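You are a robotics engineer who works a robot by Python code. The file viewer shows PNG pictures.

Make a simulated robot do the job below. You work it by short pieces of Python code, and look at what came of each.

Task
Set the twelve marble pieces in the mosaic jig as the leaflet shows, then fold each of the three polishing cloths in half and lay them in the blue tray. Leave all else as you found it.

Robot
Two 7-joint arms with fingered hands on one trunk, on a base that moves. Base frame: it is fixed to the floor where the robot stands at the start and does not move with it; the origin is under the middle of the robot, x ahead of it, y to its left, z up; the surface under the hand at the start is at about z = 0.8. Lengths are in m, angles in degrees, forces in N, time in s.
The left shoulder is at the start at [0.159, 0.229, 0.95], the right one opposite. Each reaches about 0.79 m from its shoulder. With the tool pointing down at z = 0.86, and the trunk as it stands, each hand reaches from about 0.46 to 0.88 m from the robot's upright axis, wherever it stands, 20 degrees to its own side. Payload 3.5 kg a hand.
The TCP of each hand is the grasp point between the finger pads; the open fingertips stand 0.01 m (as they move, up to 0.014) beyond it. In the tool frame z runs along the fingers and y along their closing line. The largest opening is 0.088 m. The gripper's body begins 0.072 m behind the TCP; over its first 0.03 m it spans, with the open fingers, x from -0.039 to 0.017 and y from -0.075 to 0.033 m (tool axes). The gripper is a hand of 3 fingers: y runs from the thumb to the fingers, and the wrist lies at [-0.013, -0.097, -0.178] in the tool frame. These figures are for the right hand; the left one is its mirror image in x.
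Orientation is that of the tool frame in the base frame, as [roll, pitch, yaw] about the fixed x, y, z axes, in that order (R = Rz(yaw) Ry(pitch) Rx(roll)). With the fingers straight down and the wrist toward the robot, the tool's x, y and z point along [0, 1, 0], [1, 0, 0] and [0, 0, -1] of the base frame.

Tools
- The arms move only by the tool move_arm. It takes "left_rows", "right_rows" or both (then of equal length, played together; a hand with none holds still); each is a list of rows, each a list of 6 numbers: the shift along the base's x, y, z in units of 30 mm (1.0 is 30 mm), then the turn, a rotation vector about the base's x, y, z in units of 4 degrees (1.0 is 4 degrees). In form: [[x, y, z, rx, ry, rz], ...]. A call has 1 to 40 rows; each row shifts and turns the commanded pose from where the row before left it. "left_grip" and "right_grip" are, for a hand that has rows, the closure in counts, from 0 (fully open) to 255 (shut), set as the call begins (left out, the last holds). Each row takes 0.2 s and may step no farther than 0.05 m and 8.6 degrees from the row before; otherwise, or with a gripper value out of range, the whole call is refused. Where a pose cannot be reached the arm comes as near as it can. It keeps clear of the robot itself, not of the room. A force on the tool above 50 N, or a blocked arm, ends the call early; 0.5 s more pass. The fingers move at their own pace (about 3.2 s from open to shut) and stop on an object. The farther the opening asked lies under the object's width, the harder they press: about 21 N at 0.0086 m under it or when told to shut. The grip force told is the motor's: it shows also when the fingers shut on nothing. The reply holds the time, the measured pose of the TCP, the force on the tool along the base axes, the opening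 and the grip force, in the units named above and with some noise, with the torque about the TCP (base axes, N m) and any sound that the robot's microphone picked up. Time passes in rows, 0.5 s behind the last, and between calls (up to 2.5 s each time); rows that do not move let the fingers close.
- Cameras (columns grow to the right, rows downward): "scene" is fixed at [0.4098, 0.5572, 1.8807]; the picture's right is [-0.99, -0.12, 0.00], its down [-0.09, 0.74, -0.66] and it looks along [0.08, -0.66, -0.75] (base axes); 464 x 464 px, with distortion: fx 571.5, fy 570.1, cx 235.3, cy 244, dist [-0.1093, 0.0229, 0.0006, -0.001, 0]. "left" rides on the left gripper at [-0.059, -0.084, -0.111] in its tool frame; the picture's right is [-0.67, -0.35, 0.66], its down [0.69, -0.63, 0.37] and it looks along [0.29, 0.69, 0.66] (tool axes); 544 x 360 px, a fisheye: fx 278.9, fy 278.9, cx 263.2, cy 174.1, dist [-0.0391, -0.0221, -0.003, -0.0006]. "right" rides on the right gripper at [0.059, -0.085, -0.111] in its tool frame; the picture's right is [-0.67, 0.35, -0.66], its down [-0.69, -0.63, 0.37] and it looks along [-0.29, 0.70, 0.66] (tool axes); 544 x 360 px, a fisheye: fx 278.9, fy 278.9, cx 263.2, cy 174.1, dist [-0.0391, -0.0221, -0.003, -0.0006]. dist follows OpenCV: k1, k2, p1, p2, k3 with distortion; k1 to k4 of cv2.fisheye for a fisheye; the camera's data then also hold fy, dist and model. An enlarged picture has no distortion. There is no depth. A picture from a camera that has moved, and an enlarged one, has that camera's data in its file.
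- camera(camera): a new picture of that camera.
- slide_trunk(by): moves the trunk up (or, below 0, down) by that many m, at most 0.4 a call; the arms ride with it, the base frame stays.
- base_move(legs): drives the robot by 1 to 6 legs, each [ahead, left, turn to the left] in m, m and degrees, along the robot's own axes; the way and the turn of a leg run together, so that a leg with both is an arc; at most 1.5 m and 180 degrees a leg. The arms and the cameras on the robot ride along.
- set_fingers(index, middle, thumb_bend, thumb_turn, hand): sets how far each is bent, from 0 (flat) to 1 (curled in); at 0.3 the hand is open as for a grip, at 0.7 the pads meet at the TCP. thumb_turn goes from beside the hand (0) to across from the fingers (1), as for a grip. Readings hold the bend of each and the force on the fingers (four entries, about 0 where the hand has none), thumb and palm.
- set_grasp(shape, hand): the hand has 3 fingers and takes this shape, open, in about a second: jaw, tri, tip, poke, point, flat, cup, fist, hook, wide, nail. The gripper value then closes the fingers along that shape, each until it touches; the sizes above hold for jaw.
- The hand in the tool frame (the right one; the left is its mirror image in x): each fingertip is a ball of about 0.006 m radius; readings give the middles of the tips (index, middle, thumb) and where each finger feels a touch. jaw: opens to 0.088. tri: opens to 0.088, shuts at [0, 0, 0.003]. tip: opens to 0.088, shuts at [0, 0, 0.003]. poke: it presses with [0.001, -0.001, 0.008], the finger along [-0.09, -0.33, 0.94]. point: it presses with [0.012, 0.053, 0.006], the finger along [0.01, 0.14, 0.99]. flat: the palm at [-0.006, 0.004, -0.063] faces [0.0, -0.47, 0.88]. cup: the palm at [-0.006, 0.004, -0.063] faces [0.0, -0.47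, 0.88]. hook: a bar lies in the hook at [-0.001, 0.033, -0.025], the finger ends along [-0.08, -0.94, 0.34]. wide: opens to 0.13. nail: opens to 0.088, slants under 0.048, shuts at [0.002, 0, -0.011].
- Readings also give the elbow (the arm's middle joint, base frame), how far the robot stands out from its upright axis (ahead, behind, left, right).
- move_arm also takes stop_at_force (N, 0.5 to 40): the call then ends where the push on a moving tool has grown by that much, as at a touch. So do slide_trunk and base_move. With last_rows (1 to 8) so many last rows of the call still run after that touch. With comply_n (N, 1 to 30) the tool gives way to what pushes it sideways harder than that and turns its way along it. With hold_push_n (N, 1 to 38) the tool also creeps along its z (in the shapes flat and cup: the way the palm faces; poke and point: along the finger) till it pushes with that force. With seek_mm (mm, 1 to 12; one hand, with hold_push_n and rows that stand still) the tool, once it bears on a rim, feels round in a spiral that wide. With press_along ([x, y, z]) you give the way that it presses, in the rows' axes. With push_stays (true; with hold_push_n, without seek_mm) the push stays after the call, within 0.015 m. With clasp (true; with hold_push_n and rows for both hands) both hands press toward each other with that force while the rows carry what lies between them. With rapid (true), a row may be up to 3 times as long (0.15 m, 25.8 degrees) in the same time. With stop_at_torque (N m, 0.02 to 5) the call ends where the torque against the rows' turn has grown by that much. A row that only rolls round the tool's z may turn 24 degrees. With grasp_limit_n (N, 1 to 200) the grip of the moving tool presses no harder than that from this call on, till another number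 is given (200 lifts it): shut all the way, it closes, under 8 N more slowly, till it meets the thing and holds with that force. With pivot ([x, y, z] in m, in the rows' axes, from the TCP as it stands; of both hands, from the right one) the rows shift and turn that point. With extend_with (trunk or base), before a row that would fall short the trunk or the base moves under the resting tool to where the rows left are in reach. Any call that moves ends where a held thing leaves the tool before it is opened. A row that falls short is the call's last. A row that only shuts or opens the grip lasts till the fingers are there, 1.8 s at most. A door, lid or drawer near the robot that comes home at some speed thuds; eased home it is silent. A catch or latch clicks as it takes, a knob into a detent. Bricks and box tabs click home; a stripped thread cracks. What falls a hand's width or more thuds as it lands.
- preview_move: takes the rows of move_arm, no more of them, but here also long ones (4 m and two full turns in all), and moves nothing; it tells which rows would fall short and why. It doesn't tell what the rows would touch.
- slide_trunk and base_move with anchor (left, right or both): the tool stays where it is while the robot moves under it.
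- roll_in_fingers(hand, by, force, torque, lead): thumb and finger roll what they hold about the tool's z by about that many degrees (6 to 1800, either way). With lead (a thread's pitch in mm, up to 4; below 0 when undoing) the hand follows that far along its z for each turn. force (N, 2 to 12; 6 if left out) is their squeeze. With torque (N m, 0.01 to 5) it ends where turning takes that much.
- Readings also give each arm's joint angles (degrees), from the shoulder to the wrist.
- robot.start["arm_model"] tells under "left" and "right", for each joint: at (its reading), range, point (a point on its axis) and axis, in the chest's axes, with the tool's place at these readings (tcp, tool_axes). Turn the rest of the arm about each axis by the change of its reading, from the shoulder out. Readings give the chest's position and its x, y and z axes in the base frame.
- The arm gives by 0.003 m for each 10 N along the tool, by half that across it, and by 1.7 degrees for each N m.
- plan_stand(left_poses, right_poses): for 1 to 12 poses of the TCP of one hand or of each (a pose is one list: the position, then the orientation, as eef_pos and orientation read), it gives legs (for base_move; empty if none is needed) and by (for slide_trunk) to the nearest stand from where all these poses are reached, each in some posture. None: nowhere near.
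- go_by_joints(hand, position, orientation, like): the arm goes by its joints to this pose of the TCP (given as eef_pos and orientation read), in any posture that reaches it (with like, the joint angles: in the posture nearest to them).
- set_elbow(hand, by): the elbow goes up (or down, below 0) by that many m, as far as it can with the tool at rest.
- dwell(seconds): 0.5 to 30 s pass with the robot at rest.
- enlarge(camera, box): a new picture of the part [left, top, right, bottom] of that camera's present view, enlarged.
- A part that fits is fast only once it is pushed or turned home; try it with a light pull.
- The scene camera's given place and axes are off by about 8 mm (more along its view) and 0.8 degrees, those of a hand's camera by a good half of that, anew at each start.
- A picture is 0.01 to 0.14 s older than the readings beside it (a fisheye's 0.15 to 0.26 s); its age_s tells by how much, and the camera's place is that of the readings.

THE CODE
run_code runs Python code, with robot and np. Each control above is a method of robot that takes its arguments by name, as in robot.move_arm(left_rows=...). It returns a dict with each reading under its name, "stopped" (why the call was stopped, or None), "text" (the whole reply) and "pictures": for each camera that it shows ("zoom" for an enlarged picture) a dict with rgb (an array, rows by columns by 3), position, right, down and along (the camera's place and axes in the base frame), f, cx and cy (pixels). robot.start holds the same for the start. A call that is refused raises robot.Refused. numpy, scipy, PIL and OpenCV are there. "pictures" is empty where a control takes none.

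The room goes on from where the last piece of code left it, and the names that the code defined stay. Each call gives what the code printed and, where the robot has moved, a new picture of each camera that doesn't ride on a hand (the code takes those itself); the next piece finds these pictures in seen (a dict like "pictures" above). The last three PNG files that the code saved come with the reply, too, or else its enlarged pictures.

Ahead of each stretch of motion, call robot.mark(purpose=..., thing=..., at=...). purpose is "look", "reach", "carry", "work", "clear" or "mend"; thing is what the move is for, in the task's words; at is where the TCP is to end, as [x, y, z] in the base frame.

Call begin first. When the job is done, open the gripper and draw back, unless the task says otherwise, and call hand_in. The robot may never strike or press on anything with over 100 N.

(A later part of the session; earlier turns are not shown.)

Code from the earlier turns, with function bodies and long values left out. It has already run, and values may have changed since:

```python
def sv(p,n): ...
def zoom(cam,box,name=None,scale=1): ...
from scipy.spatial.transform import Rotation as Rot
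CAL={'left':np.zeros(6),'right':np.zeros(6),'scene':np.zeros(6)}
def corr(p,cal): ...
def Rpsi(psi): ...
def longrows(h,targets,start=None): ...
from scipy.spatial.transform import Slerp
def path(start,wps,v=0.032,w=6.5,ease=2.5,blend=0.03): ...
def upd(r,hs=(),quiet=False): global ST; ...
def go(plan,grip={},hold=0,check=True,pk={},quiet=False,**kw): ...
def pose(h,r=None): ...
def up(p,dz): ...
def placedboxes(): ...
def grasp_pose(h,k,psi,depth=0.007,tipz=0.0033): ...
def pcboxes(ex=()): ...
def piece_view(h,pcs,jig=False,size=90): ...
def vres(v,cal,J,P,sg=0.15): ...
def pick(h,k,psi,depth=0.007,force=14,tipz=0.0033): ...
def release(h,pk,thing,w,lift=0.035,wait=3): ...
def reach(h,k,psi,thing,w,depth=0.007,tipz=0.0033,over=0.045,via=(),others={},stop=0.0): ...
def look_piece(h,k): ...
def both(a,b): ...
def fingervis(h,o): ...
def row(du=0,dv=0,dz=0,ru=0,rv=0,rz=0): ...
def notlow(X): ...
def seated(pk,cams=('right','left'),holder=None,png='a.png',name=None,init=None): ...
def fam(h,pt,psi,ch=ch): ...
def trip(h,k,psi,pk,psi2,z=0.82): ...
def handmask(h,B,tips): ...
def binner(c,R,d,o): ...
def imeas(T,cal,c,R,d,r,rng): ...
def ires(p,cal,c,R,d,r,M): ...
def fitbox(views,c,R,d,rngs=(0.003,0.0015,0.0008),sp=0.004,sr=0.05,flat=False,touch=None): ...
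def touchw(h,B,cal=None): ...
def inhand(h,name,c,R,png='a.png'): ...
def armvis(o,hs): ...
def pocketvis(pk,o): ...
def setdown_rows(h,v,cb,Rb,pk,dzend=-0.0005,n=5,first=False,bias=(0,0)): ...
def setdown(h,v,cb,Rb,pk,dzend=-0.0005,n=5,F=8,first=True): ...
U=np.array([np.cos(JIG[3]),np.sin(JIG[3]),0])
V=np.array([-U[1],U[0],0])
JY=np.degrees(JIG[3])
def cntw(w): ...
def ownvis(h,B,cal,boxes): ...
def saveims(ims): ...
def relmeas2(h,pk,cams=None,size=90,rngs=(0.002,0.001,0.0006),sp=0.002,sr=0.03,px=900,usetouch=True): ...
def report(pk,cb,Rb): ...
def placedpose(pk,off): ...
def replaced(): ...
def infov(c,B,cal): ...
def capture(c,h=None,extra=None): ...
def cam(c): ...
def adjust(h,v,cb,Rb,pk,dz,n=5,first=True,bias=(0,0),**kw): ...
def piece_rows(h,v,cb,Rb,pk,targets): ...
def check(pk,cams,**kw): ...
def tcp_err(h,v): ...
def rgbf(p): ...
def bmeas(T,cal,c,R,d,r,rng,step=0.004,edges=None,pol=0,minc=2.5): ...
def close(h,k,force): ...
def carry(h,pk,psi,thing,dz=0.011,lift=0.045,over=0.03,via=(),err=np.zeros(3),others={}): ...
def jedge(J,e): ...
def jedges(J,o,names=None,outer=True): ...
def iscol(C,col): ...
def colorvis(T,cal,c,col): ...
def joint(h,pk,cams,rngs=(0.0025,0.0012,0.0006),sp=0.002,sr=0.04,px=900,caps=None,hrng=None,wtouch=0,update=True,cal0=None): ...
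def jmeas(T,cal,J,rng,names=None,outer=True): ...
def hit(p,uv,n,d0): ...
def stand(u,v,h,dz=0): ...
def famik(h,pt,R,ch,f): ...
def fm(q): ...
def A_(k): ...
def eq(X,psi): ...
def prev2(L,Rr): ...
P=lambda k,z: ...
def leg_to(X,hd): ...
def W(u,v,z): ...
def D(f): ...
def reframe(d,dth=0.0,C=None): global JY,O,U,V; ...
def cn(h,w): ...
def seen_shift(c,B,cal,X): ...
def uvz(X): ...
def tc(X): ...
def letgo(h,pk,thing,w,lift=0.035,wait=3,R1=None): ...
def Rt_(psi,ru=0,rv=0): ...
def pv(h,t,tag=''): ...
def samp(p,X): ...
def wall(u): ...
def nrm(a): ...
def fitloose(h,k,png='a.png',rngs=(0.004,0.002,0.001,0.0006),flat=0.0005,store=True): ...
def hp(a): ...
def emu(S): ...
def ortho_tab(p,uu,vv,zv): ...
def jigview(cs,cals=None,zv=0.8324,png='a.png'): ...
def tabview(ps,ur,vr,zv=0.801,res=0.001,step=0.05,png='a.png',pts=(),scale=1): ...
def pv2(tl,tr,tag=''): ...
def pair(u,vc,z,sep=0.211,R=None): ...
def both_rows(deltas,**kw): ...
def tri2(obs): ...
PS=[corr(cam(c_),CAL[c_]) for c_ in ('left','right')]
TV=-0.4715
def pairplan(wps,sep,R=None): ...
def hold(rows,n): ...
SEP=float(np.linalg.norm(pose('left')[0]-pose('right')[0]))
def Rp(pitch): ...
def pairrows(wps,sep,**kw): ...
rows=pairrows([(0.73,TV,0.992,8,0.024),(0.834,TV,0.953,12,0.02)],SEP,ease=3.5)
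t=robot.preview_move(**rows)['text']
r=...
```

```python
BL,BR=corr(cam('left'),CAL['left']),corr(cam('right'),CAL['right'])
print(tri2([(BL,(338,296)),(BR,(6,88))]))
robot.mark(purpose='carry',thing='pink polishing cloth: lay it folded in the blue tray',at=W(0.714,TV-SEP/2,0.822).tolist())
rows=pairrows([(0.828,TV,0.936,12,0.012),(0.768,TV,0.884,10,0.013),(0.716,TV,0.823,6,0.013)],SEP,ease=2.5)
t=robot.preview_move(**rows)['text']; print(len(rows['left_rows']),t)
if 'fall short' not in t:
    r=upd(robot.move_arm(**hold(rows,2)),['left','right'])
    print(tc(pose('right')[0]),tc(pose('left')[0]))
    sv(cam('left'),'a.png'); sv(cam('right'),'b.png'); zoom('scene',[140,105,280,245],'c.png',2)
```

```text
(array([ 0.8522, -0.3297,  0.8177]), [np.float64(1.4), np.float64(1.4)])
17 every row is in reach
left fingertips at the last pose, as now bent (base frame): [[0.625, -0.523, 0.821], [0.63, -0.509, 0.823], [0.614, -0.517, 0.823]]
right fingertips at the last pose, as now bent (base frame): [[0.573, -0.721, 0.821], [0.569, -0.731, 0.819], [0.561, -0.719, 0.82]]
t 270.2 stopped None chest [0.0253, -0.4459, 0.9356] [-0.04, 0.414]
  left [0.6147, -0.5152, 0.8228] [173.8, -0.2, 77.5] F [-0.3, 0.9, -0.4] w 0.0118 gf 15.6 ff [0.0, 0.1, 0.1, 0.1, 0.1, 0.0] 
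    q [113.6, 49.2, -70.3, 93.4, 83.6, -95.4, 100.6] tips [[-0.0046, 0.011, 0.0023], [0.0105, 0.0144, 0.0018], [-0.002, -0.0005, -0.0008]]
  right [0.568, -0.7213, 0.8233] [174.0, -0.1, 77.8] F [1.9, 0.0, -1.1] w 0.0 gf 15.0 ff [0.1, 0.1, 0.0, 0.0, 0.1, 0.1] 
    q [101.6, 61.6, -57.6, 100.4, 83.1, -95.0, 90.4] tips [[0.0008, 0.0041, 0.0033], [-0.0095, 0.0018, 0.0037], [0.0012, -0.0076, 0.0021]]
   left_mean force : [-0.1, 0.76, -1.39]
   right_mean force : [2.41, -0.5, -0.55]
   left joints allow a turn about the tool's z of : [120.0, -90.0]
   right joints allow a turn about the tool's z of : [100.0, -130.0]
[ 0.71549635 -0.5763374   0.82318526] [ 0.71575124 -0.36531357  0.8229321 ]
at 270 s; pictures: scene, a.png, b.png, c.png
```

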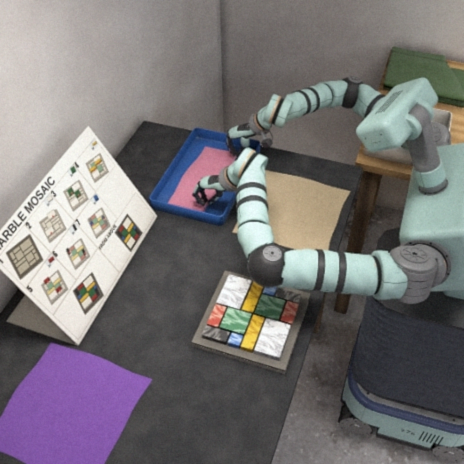

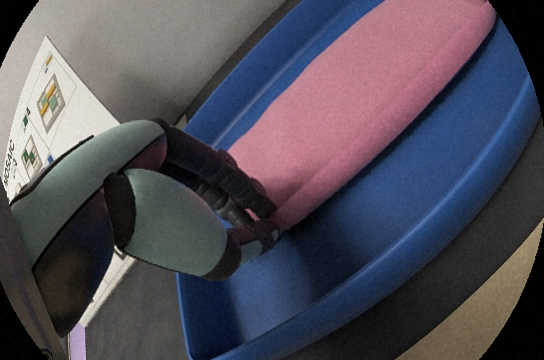

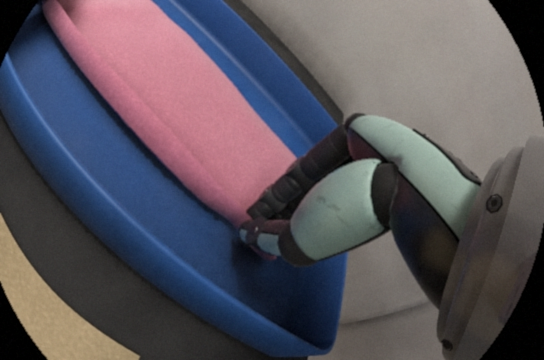

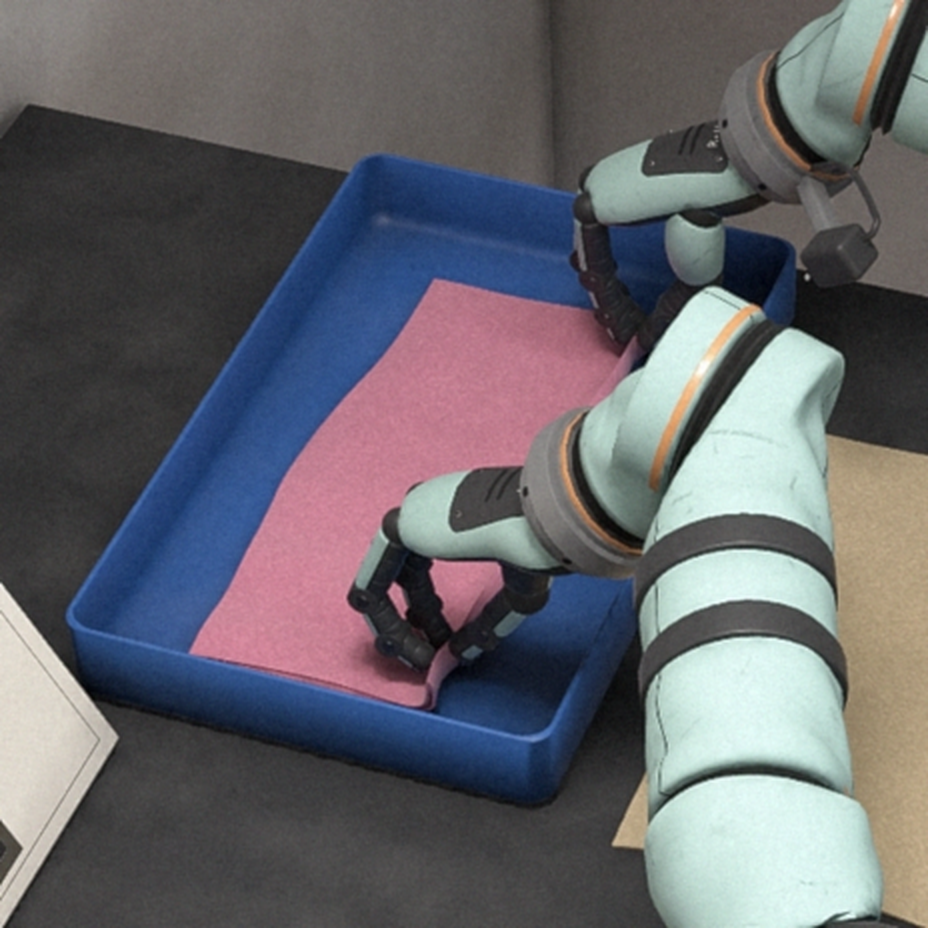

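```python
robot.mark(purpose='clear',thing='pink polishing cloth',at=W(0.70,TV-SEP/2,0.885).tolist())
rows=[row(-1.5,0,-1.5)]*2+[[0]*6]*4+[row(0,0,d) for d in (4,9,14,16,14,8)]+[[0]*6]
r=upd(robot.move_arm(left_rows=rows,right_rows=rows,left_grip=cn('left',0.03),right_grip=cn('right',0.03)),['left','right'])
sv(cam('left'),'a.png'); sv(cam('right'),'b.png'); zoom('scene',[140,105,280,245],'c.png',2)
```

```text
t 273.0 stopped None chest [0.0251, -0.4458, 0.9356] [-0.04, 0.414]
  left [0.6115, -0.5146, 0.8843] [173.8, -0.2, 77.5] F [0.1, -0.5, -2.6] w 0.0298 gf 0.0 ff [0.0, 0.0, 0.1, 0.1, 0.1, 0.1] 
    q [119.7, 49.8, -68.0, 90.9, 91.7, -100.7, 98.9] tips [[-0.0051, 0.0207, 0.0028], [0.0092, 0.0211, 0.0033], [0.0001, -0.0222, 0.002]]
  right [0.5653, -0.7205, 0.8852] [174.0, 0.0, 77.7] F [2.2, -1.4, -2.4] w 0.0288 gf 0.1 ff [0.0, 0.0, 0.0, 0.0, 0.0, 0.1] 
    q [108.7, 62.1, -56.0, 97.7, 91.8, -101.3, 89.7] tips [[0.0052, 0.0205, 0.0036], [-0.0094, 0.0206, 0.003], [-0.0006, -0.0222, 0.0034]]
   left joints allow a turn about the tool's z of : [120.0, -80.0]
   right joints allow a turn about the tool's z of : [90.0, -120.0]
at 273 s; pictures: scene, a.png, b.png, c.png
```

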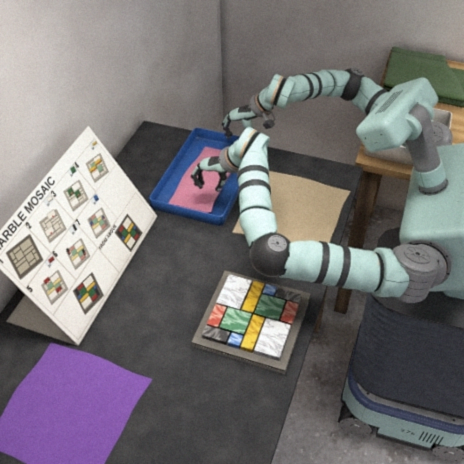

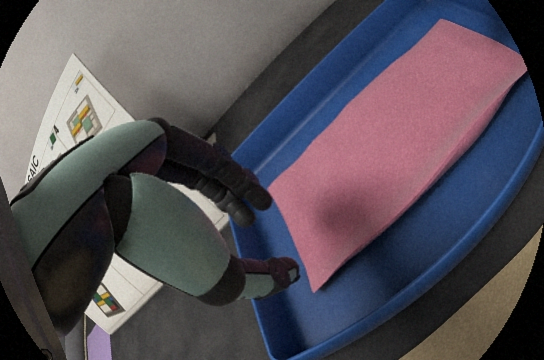

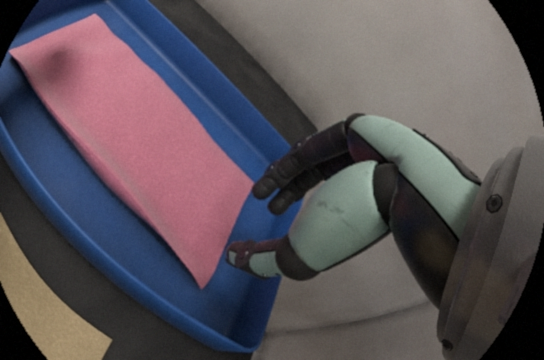

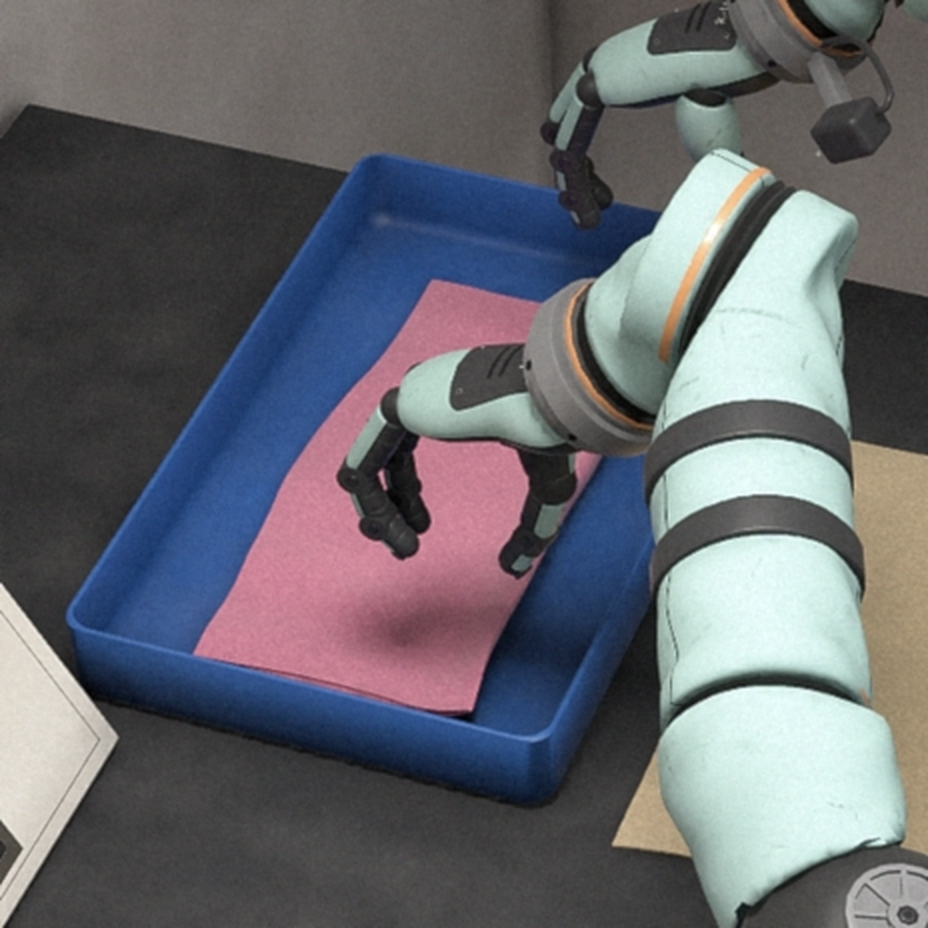

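```python
zl=corr(zoom('left',[260,0,544,284],'b.png',2),CAL['left']); zr=corr(zoom('right',[0,0,290,290],'c.png',2),CAL['right'])
tabview([zl,zr],(0.64,0.88),(-0.65,-0.30),zv=0.806,png='a.png',scale=2)
zs=corr(zoom('scene',[220,150,365,295]),CAL['scene'])
```

```text
at 273 s; pictures: b.png, c.png, a.png
```

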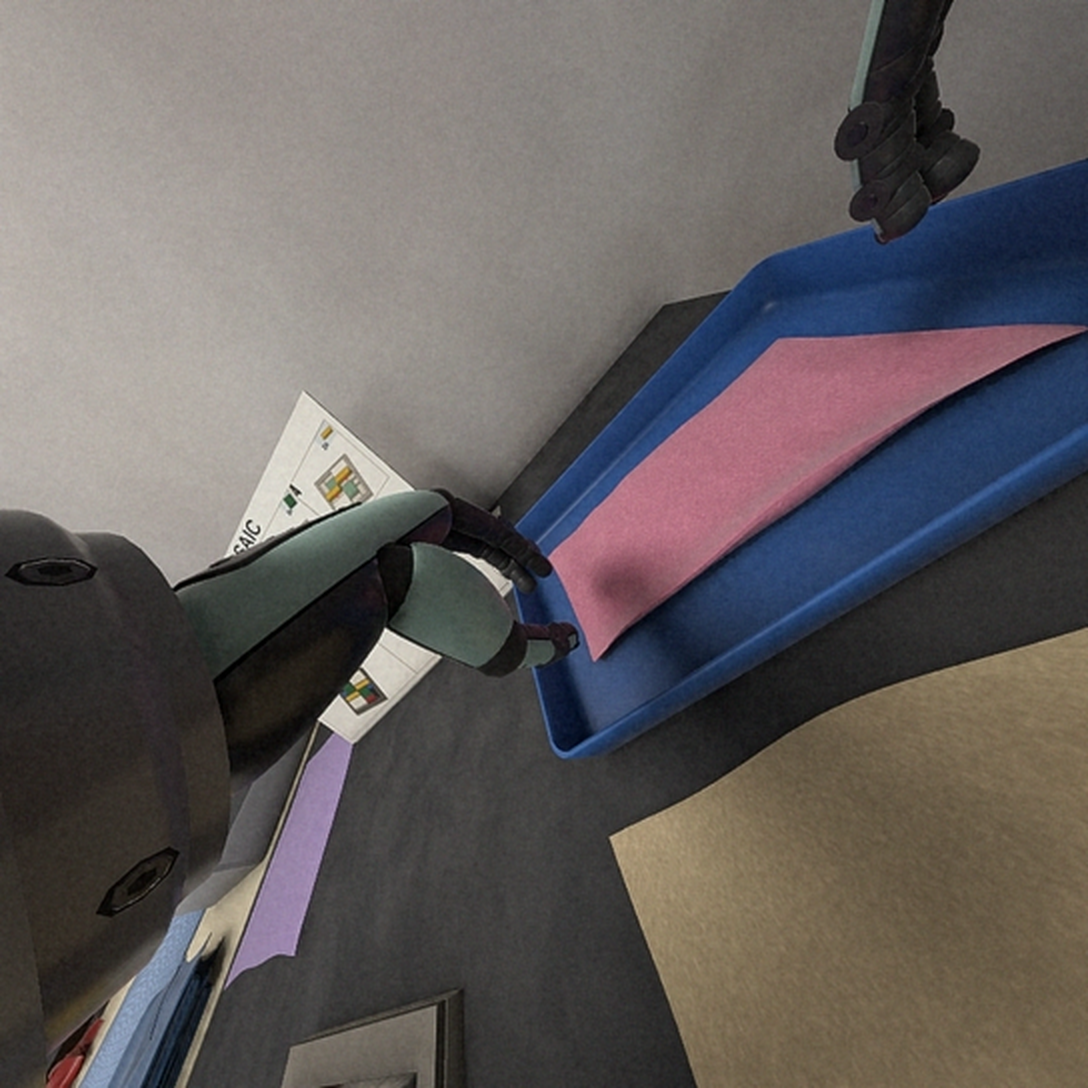

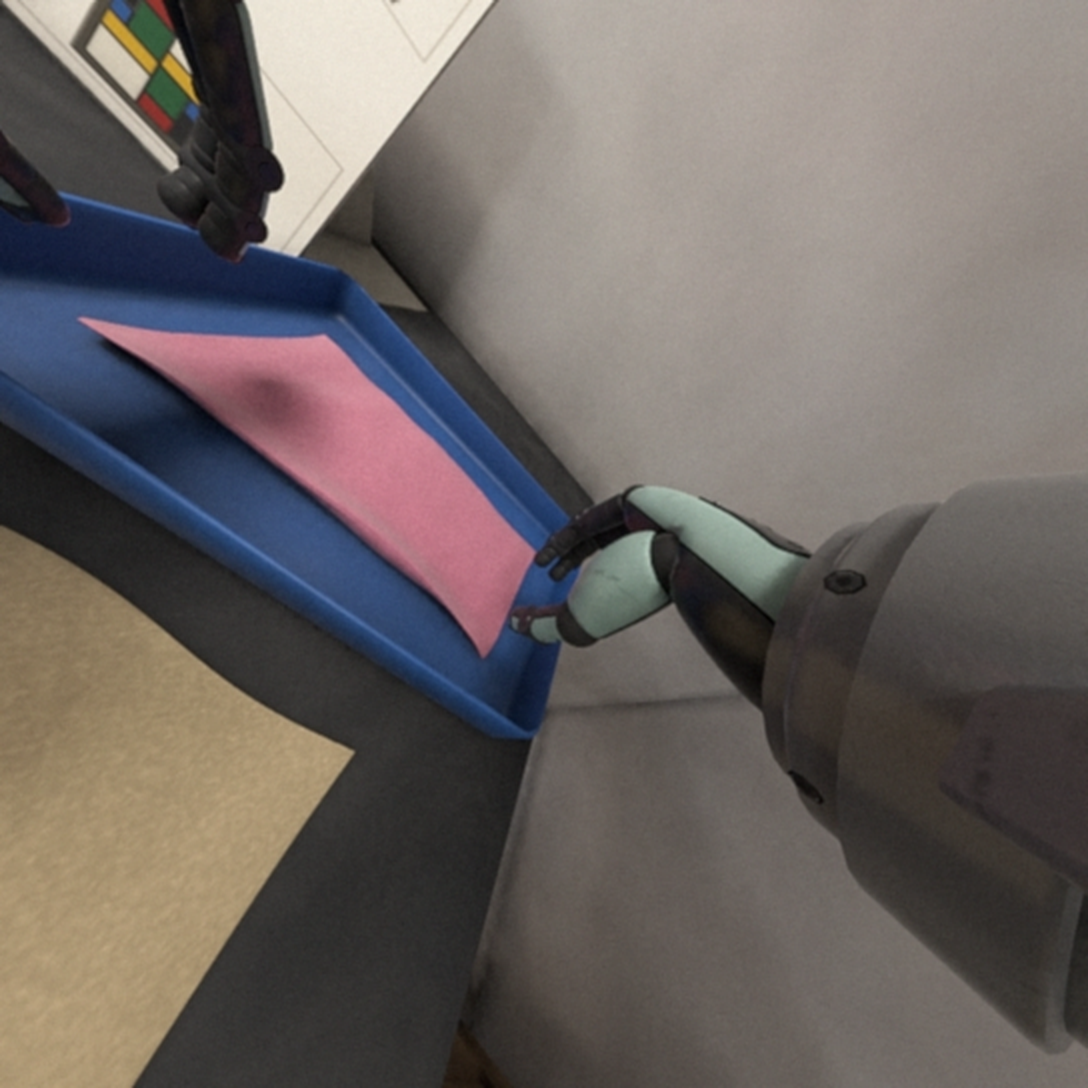

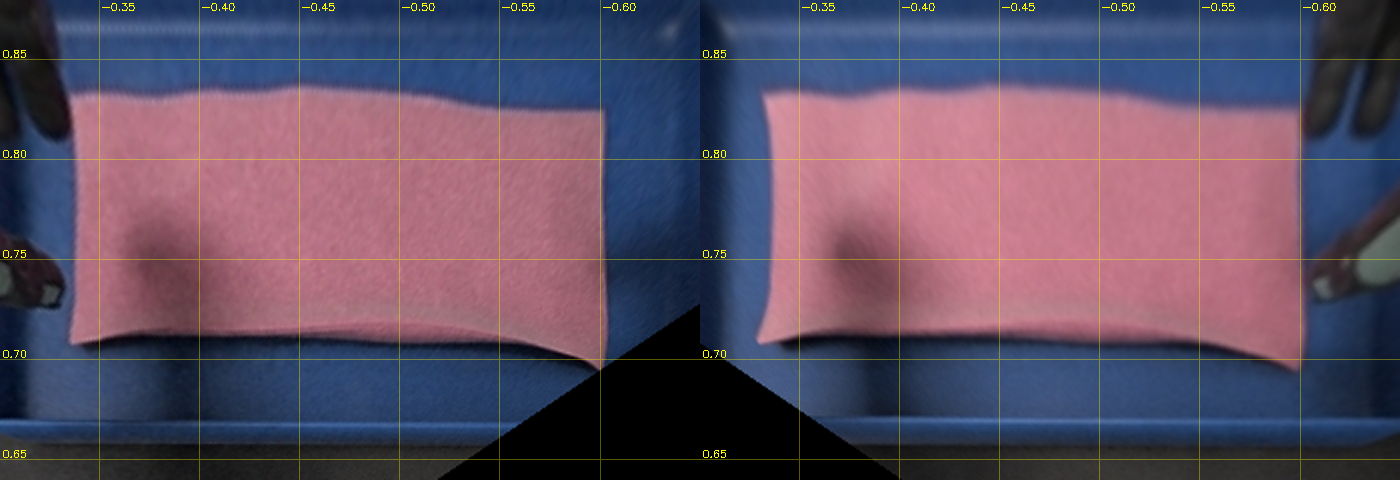

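```python
SEP=0.211
def pinch_reach(uR,uL,vc,thing,over=0.06):
    PR,PL=W(uR,vc-SEP/2,0.8150),W(uL,vc+SEP/2,0.8150); R=Rpsi(JY)
    plan={'right':[(up(PR,over),R,0.028),(up(PR,0.022),R,0.016),(PR,R,0.012)],'left':[(up(PL,over),R,0.028),(up(PL,0.022),R,0.016),(PL,R,0.012)]}
    robot.mark(purpose='reach',thing=thing,at=up(PR,-0.005).tolist())
    r=go(plan,{'right':cn('right',0.044),'left':cn('left',0.044)},hold=1)
    if r is None or r['stopped'] is not None: return None
    Z=[[0]*6]*6
    r=upd(robot.move_arm(left_rows=Z,right_rows=Z,hold_push_n=7),['left','right'])
    print(tc(pose('left')[0]),tc(pose('right')[0]))
    return r
r=pinch_reach(0.5005,0.5055,-0.4315,'tan polishing cloth',over=0.065)
PS=[corr(cam(c_),CAL[c_]) for c_ in ('left','right')]
tabview(PS,(0.34,0.68),(-0.62,-0.25),zv=0.802,png='a.png',scale=1.8,pts=[tc(pose(h)[0])[:2] for h in ('left','right')])
```

```text
t 276.2 stopped None chest [0.0246, -0.4454, 0.9356] [-0.04, 0.414]
  right [0.3669, -0.6362, 0.8152] [179.9, 0.1, 77.1] F [2.2, -2.0, -1.3] w 0.0426 gf 0.1 ff [0.0, 0.0, 0.0, 0.0, 0.1, 0.0] 
    q [116.5, 68.8, -69.9, 142.0, 106.5, -114.7, 137.9] tips [[0.0059, 0.028, 0.0045], [-0.0102, 0.028, 0.0035], [0.0, -0.0291, 0.0033]]
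  left [0.4178, -0.4313, 0.8149] [179.9, 0.0, 77.4] F [0.0, 0.3, 0.2] w 0.043 gf 0.1 ff [0.0, 0.0, 0.0, 0.0, 0.1, 0.1] 
    q [122.4, 66.7, -76.6, 139.7, 104.1, -109.5, 136.9] tips [[-0.0051, 0.0271, 0.0036], [0.0092, 0.0281, 0.0038], [-0.0004, -0.0291, 0.002]]
   left joints allow a turn about the tool's z of : [140.0, -50.0]
   right joints allow a turn about the tool's z of : [50.0, -140.0]
t 277.9 stopped None chest [0.0228, -0.4449, 0.936] [-0.04, 0.414]
  left [0.4179, -0.4319, 0.8104] [179.6, 0.1, 77.4] F [0.0, 1.1, 7.9] w 0.0435 gf 0.0 ff [0.0, 0.0, 0.0, 0.0, 0.0, 0.1] 
    q [121.5, 66.3, -77.0, 139.7, 102.6, -109.4, 137.1] tips [[-0.0045, 0.0282, 0.0027], [0.0092, 0.0281, 0.0038], [-0.0004, -0.0291, 0.002]]
  right [0.3666, -0.6366, 0.8104] [179.8, 0.0, 77.1] F [0.4, -1.6, 8.9] w 0.0438 gf 0.1 ff [0.1, 0.0, 0.1, 0.1, 0.0, 0.0] 
    q [115.4, 68.6, -70.2, 142.0, 105.1, -114.4, 137.8] tips [[0.0056, 0.0274, 0.003], [-0.0095, 0.0291, 0.0022], [0.0, -0.0291, 0.0033]]
   left_mean force : [0.3, 0.78, 4.88]
   right_mean force : [1.1, -1.22, 5.3]
   left joints allow a turn about the tool's z of : [140.0, -60.0]
   right joints allow a turn about the tool's z of : [50.0, -140.0]
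[ 0.50549562 -0.32666967  0.8105212 ] [ 0.50045008 -0.53747761  0.81017146]
at 278 s; pictures: scene, a.png
```

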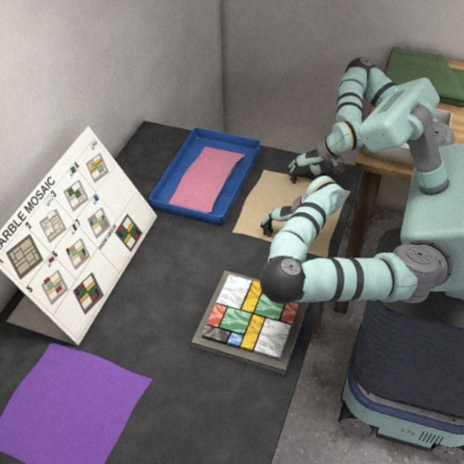

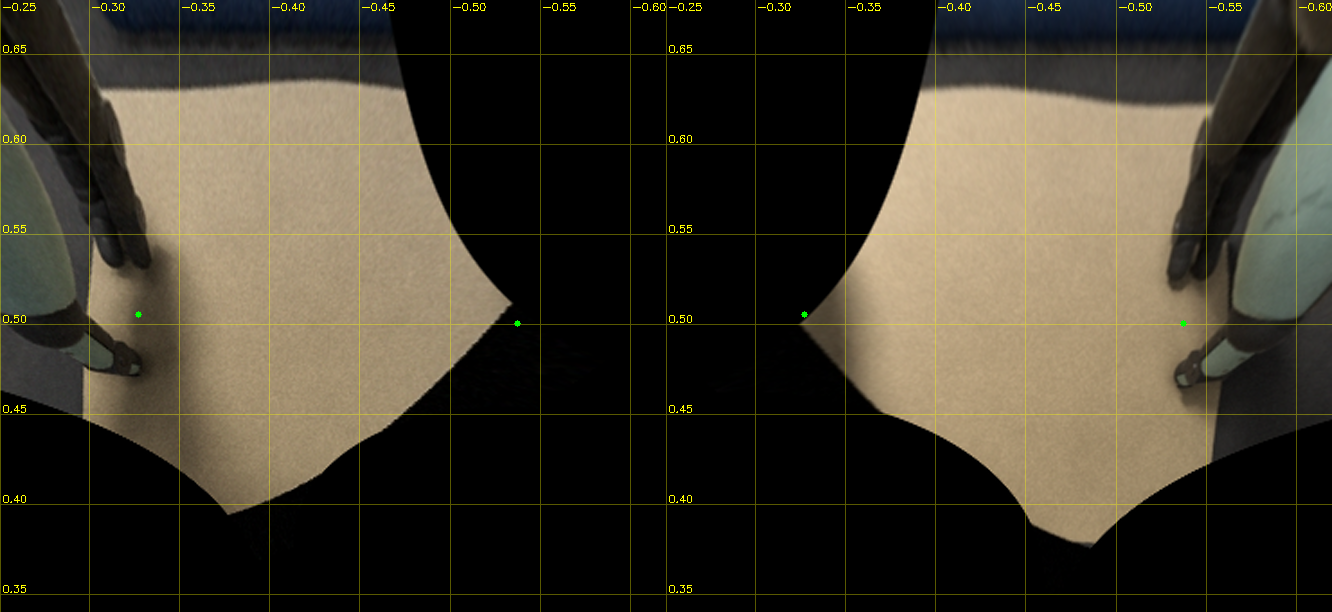

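```python
def pinch_close(thing):
    robot.mark(purpose='work',thing=thing+': pinch its middle line',at=pose('right')[0].tolist())
    Z=[[0]*6]*10
    return upd(robot.move_arm(left_rows=Z,right_rows=Z,left_grip=255,right_grip=255,hold_push_n=7,grasp_limit_n=15),['left','right'])
r=pinch_close('tan polishing cloth')
zoom('left',[200,130,380,310],'a.png',1); zoom('right',[160,130,340,310],'b.png',1)
```

```text
t 280.1 stopped stopped in row 1 (left hand): the held thing left the tool; the commanded pose is now the measured one chest [0.0239, -0.4452, 0.9357] [-0.041, 0.414]
  left [0.4179, -0.4317, 0.8108] [179.8, 0.0, 77.4] F [0.2, 1.4, 2.8] w 0.0078 gf 0.1 ff [0.0, 0.0, 0.1, 0.1, 0.0, 0.1] 
    q [121.8, 66.4, -77.0, 139.8, 103.0, -109.4, 137.2] tips [[-0.0052, 0.0036, 0.004], [0.01, 0.0187, 0.0026], [-0.0001, -0.0108, 0.0033]]
  right [0.3668, -0.6364, 0.8106] [179.8, 0.0, 77.2] F [1.4, 0.0, 1.8] w 0.0169 gf 15.1 ff [0.0, 0.0, 0.0, 0.0, 0.0, 0.1] 
    q [115.7, 68.6, -70.3, 142.2, 105.3, -114.4, 138.0] tips [[0.0035, 0.0079, 0.0025], [-0.0088, 0.0156, 0.0004], [0.0005, -0.0041, -0.0007]]
   left joints allow a turn about the tool's z of : [140.0, -50.0]
   right joints allow a turn about the tool's z of : [50.0, -140.0]
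   stopped in row 1 (left hand) : the held thing left the tool; the commanded pose is now the measured one
at 280 s; pictures: scene, a.png, b.png
```

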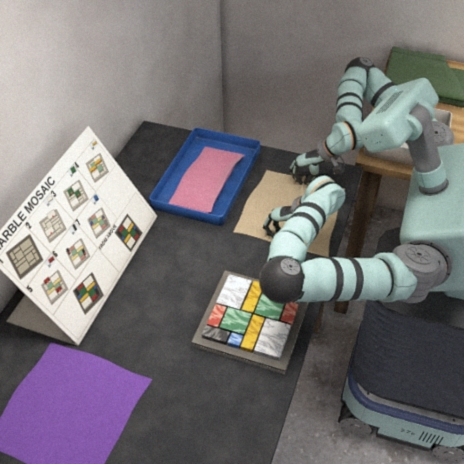

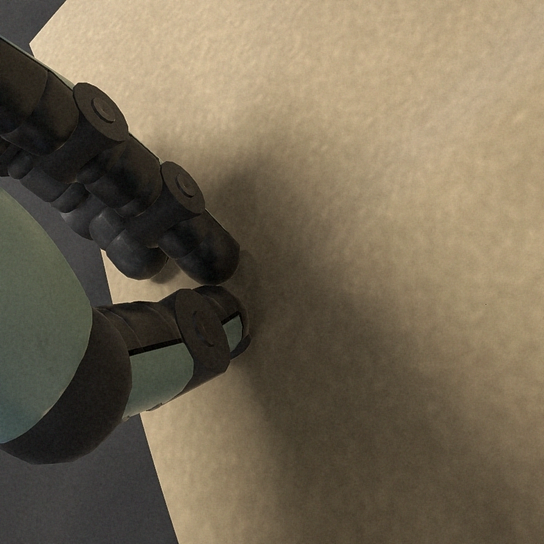

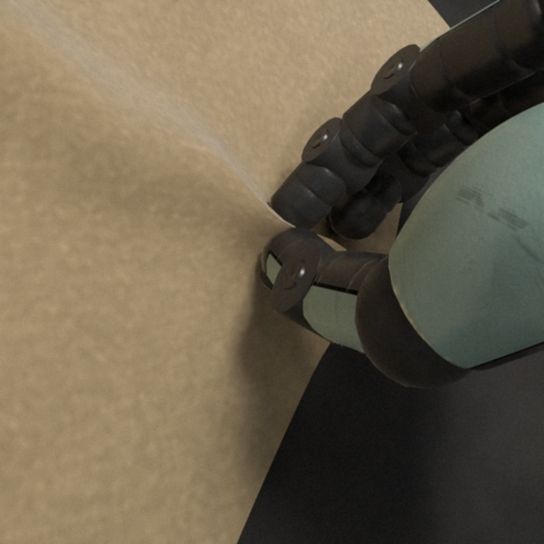

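```python
print(r['text'])
sv(cam('left'),'a.png'); sv(cam('right'),'b.png'); zoom('scene',[225,140,365,280],'c.png',2)
```

```text
t: 280.1
left_eef_pos: [0.4179, -0.4317, 0.8108]
left_orientation: [179.8, 0.0, 77.4]
left_force: [0.2, 1.4, 2.8]
left_ft_torque: [-0.11, 0.15, -0.15]
left_grip_width: 0.0078
left_gripper_force: 0.1
left_shape: jaw
left_bend: [0.7, 0.59, 0.67, 1.0]
left_finger forces: [0.0, 0.0, 0.1, 0.1, 0.0, 0.1]
left_fingertips: [[-0.0052, 0.0036, 0.004], [0.01, 0.0187, 0.0026], [-0.0001, -0.0108, 0.0033]]
left_joint angles: [121.8, 66.4, -77.0, 139.8, 103.0, -109.4, 137.2]
left_elbow: [0.402, -0.123, 1.02]
right_eef_pos: [0.3668, -0.6364, 0.8106]
right_orientation: [179.8, 0.0, 77.2]
right_force: [1.4, 0.0, 1.8]
right_ft_torque: [0.07, 0.08, -0.04]
right_grip_width: 0.0169
right_gripper_force: 15.1
right_shape: wide
right_bend: [0.7, 0.63, 0.65, 1.0]
right_finger forces: [0.0, 0.0, 0.0, 0.0, 0.0, 0.1]
right_fingertips: [[0.0035, 0.0079, 0.0025], [-0.0088, 0.0156, 0.0004], [0.0005, -0.0041, -0.0007]]
right_joint angles: [115.7, 68.6, -70.3, 142.2, 105.3, -114.4, 138.0]
right_elbow: [0.223, -0.91, 1.001]
left joints allow a turn about the tool's z of: [140.0, -50.0]
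right joints allow a turn about the tool's z of: [50.0, -140.0]
trunk travel left (down, up): [-0.041, 0.414]
robot x, y, heading: [-0.0782, -0.4206, -12.5]
stands out: [0.54, 0.25, 0.46, 0.47]
chest position: [0.0239, -0.4452, 0.9357]
chest axes: [[0.8789, -0.193, -0.4362], [0.2145, 0.9767, 0.0], [0.4261, -0.0936, 0.8998]]
stopped in row 1 (left hand): the held thing left the tool; the commanded pose is now the measured one
at 280 s; pictures: a.png, b.png, c.png
```

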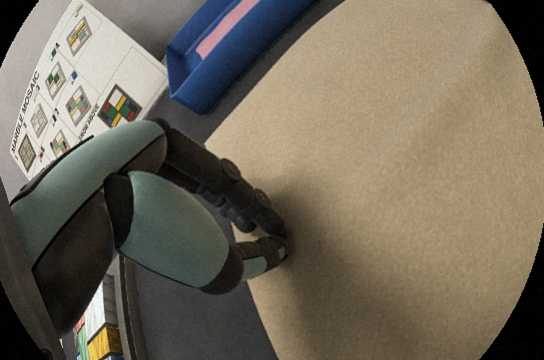

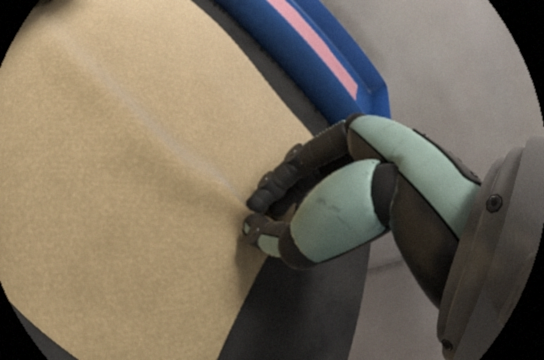

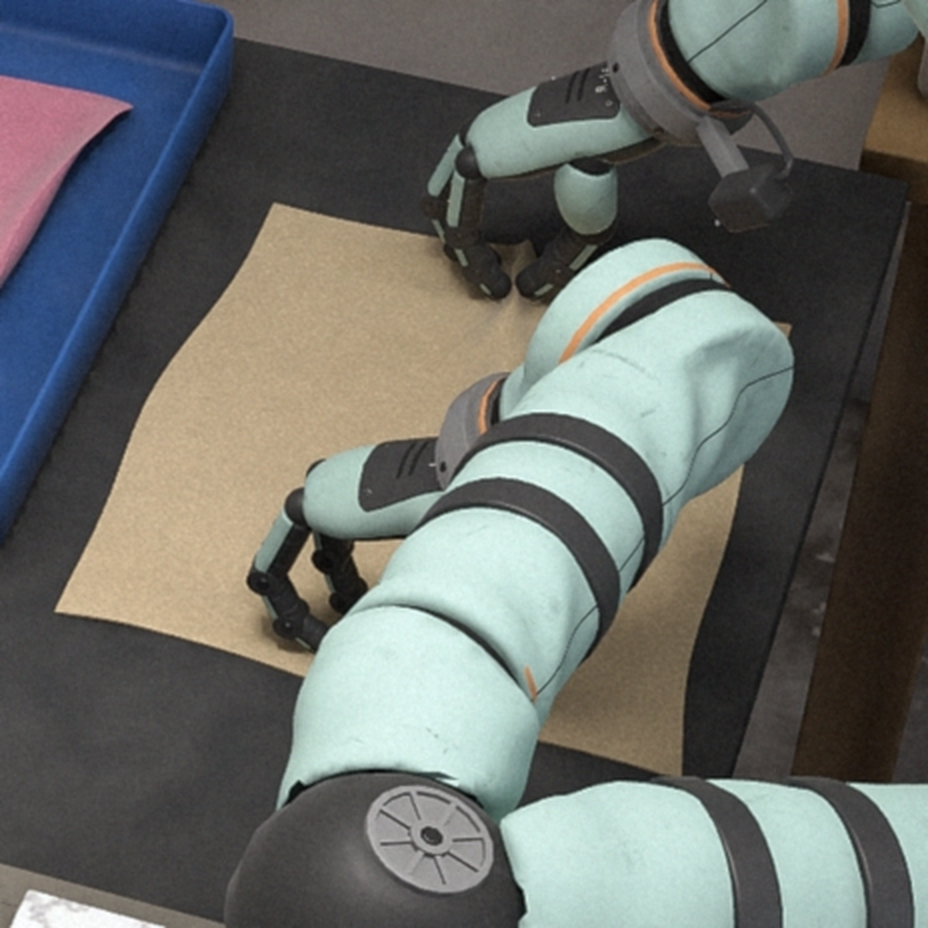

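```python
robot.mark(purpose='mend',thing='tan polishing cloth: left pinch',at=pose('left')[0].tolist())
r=upd(robot.move_arm(left_rows=[[0]*6]*4,left_grip=255,hold_push_n=7,grasp_limit_n=15),['left','right'])
zoom('left',[200,130,380,310],'a.png',2); sv(cam('left'),'b.png')
```

```text
t 281.4 stopped None chest [0.0239, -0.4453, 0.9357] [-0.041, 0.414]
  left [0.4179, -0.4314, 0.8087] [179.9, 0.0, 77.4] F [-1.0, 0.3, 0.6] w 0.0 gf 15.2 ff [0.1, 0.0, 0.0, 0.0, 0.0, 0.0] 
    q [121.5, 66.4, -77.1, 139.9, 102.6, -109.3, 137.2] tips [[-0.0048, -0.0049, 0.0012], [0.0088, 0.0108, 0.0005], [0.0028, 0.0031, -0.0003]]
  right [0.3674, -0.6365, 0.8114] [179.8, 0.0, 77.1] F [1.5, 0.4, 3.8] w 0.0102 gf 15.0 ff [0.1, 0.1, 0.0, 0.0, 0.2, 0.0] 
    q [115.7, 68.7, -70.2, 142.0, 105.3, -114.4, 137.9] tips [[0.0049, 0.0074, 0.0011], [-0.0093, 0.0119, 0.0017], [0.0003, -0.003, -0.0005]]
   left_mean force : [-2.27, 0.43, 4.46]
   right_mean force : [2.13, -0.38, 4.33]
   left joints allow a turn about the tool's z of : [140.0, -50.0]
at 281 s; pictures: scene, a.png, b.png
```

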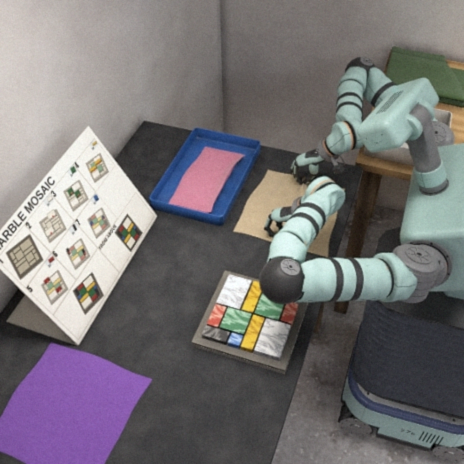

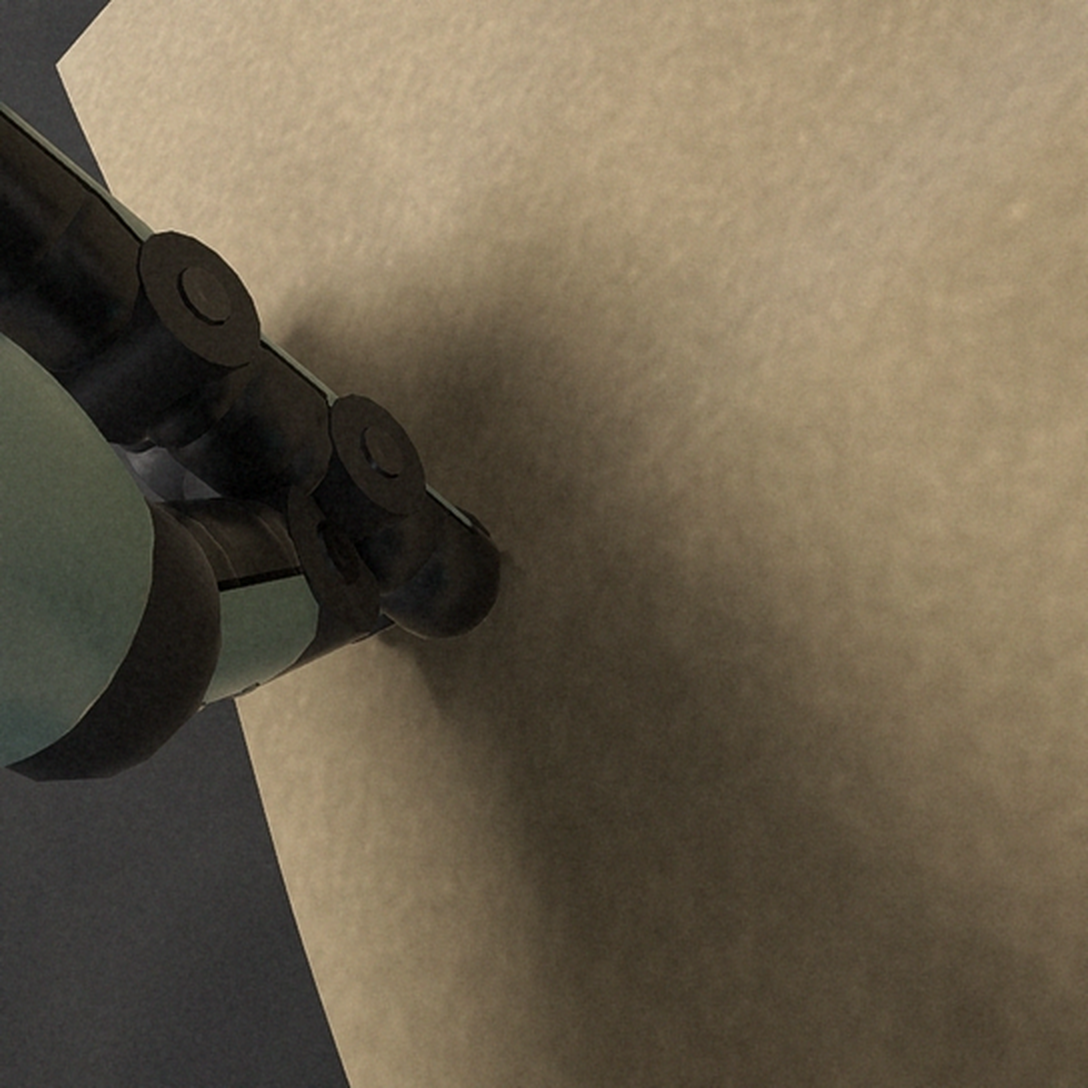

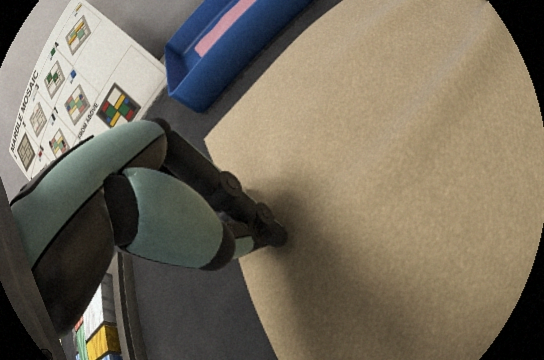

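```python
robot.mark(purpose='mend',thing='tan polishing cloth: pinch again with the left hand',at=W(0.5055,-0.326,0.8105).tolist())
r=upd(robot.move_arm(left_rows=[row(0,0,4),row(0,0,2.5)]+[[0]*6]*6,left_grip=cn('left',0.044)),['left'])
r=upd(robot.move_arm(left_rows=[[0]*6]*6,hold_push_n=6),['left'])
r=upd(robot.move_arm(left_rows=[[0]*6]*3,left_grip=255,hold_push_n=6,grasp_limit_n=15),['left','right'])
zoom('left',[200,130,380,310],'a.png',2); sv(cam('left'),'b.png'); sv(cam('right'),'c.png')
```

```text
t 283.2 stopped None chest [0.0242, -0.4451, 0.9357] [-0.041, 0.414]
  left [0.4181, -0.4314, 0.8148] [179.9, 0.0, 77.4] F [-0.2, 1.2, -2.3] w 0.043 gf 0.0 ff [0.1, 0.0, 0.0, 0.0, 0.0, 0.1] 
    q [122.4, 66.7, -76.7, 139.6, 103.9, -109.3, 136.7] tips [[-0.0056, 0.0284, 0.003], [0.0094, 0.0281, 0.0024], [-0.0003, -0.0288, 0.0018]]
   left_mean force : [-0.23, 1.25, -2.41]
   right_mean force : [1.37, 0.12, 3.95]
   left joints allow a turn about the tool's z of : [140.0, -50.0]
t 284.8 stopped None chest [0.0234, -0.4449, 0.9359] [-0.041, 0.414]
  left [0.4182, -0.4318, 0.8108] [179.8, 0.0, 77.4] F [0.4, 3.5, 7.8] w 0.0442 gf 0.0 ff [0.0, 0.1, 0.0, 0.0, 0.1, 0.0] 
    q [121.7, 66.3, -77.1, 139.6, 102.9, -109.3, 137.0] tips [[-0.0056, 0.0284, 0.003], [0.0094, 0.0281, 0.0024], [-0.0002, -0.0288, 0.003]]
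   left_mean force : [0.78, 2.36, 4.56]
   right_mean force : [1.64, -0.09, 3.96]
   left joints allow a turn about the tool's z of : [140.0, -50.0]
t 288.3 stopped stopped in row 3 (left hand): the held thing left the tool; the commanded pose is now the measured one chest [0.0241, -0.4454, 0.9357] [-0.041, 0.414]
  left [0.4195, -0.4325, 0.8104] [179.7, 0.0, 77.4] F [3.1, 1.0, 2.7] w 0.0 gf 0.1 ff [0.0, 0.0, 0.1, 0.0, 0.0, 0.0] 
    q [121.7, 66.3, -77.1, 139.5, 102.7, -109.2, 136.8] tips [[-0.0049, 0.0021, 0.0031], [0.0104, 0.009, 0.0031], [0.003, -0.0032, 0.0017]]
  right [0.3675, -0.6369, 0.8118] [179.9, 0.0, 77.2] F [3.0, 0.7, 1.9] w 0.0099 gf 15.3 ff [0.0, 0.0, 0.0, 0.0, 0.1, 0.1] 
    q [115.8, 68.7, -70.1, 142.0, 105.5, -114.3, 137.7] tips [[0.0049, 0.0074, 0.0011], [-0.0093, 0.0119, 0.0017], [0.0003, -0.003, -0.0005]]
   left_mean force : [3.23, 0.85, 6.51]
   right_mean force : [1.59, -0.19, 4.18]
   left joints allow a turn about the tool's z of : [140.0, -50.0]
   stopped in row 3 (left hand) : the held thing left the tool; the commanded pose is now the measured one
at 289 s; pictures: scene, a.png, b.png, c.png
```

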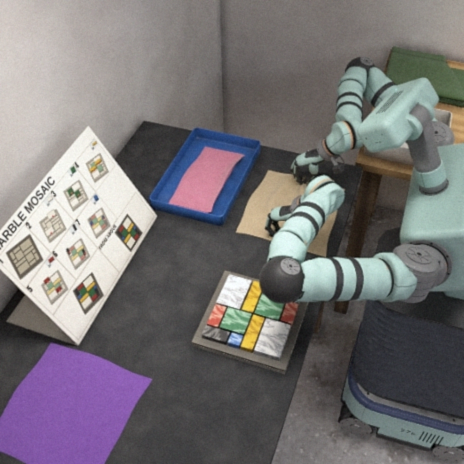

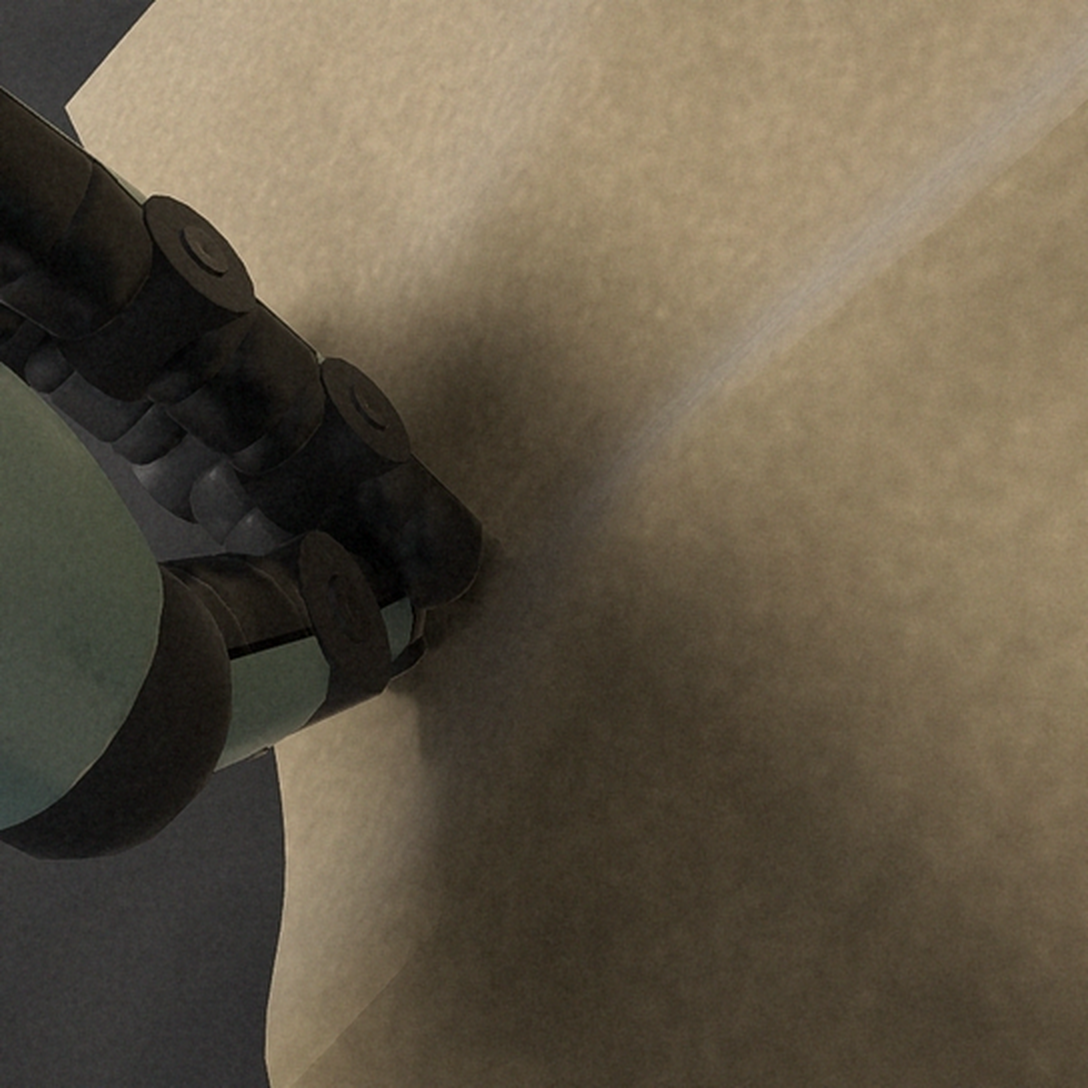

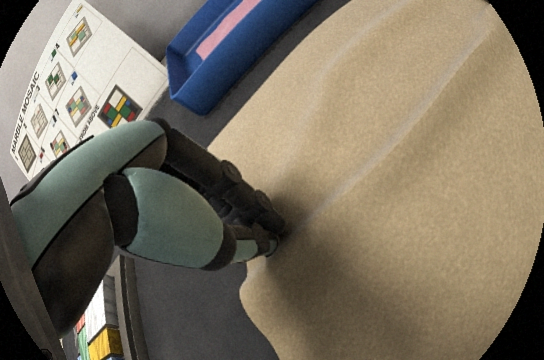

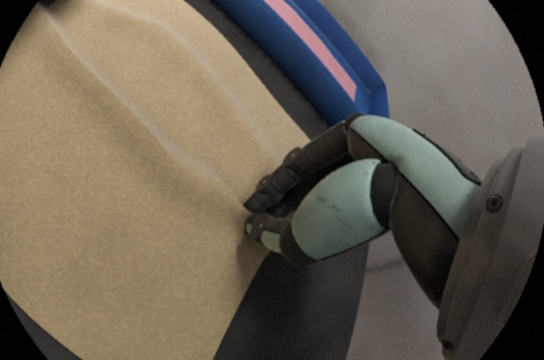

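```python
robot.mark(purpose='mend',thing='tan polishing cloth: pinch again with the left hand',at=W(0.5055,-0.326,0.8105).tolist())
r=upd(robot.move_arm(left_rows=[row(-1,0,4),row(-0.7,0,3)]+[[0]*6]*5,left_grip=cn('left',0.044)),['left'])
zoom('left',[170,110,390,330],'a.png',2)
PS=[corr(cam(c_),CAL[c_]) for c_ in ('left','right')]
tabview(PS,(0.34,0.68),(-0.62,-0.25),zv=0.802,png='b.png',scale=1.8,pts=[tc(pose(h)[0])[:2] for h in ('left','right')])
```

```text
t 290.1 stopped None chest [0.0243, -0.4452, 0.9357] [-0.041, 0.414]
  left [0.4176, -0.4315, 0.8152] [179.9, 0.0, 77.4] F [0.2, 2.7, -1.5] w 0.0426 gf 0.1 ff [0.0, 0.0, 0.0, 0.0, 0.0, 0.0] 
    q [122.6, 66.6, -76.8, 139.7, 104.0, -109.3, 136.9] tips [[-0.0054, 0.0286, 0.0025], [0.0094, 0.0277, 0.0026], [-0.0006, -0.0283, 0.0021]]
   left_mean force : [0.18, 2.7, -1.53]
   right_mean force : [2.81, 0.53, 1.93]
   left joints allow a turn about the tool's z of : [140.0, -50.0]
at 290 s; pictures: scene, a.png, b.png
```

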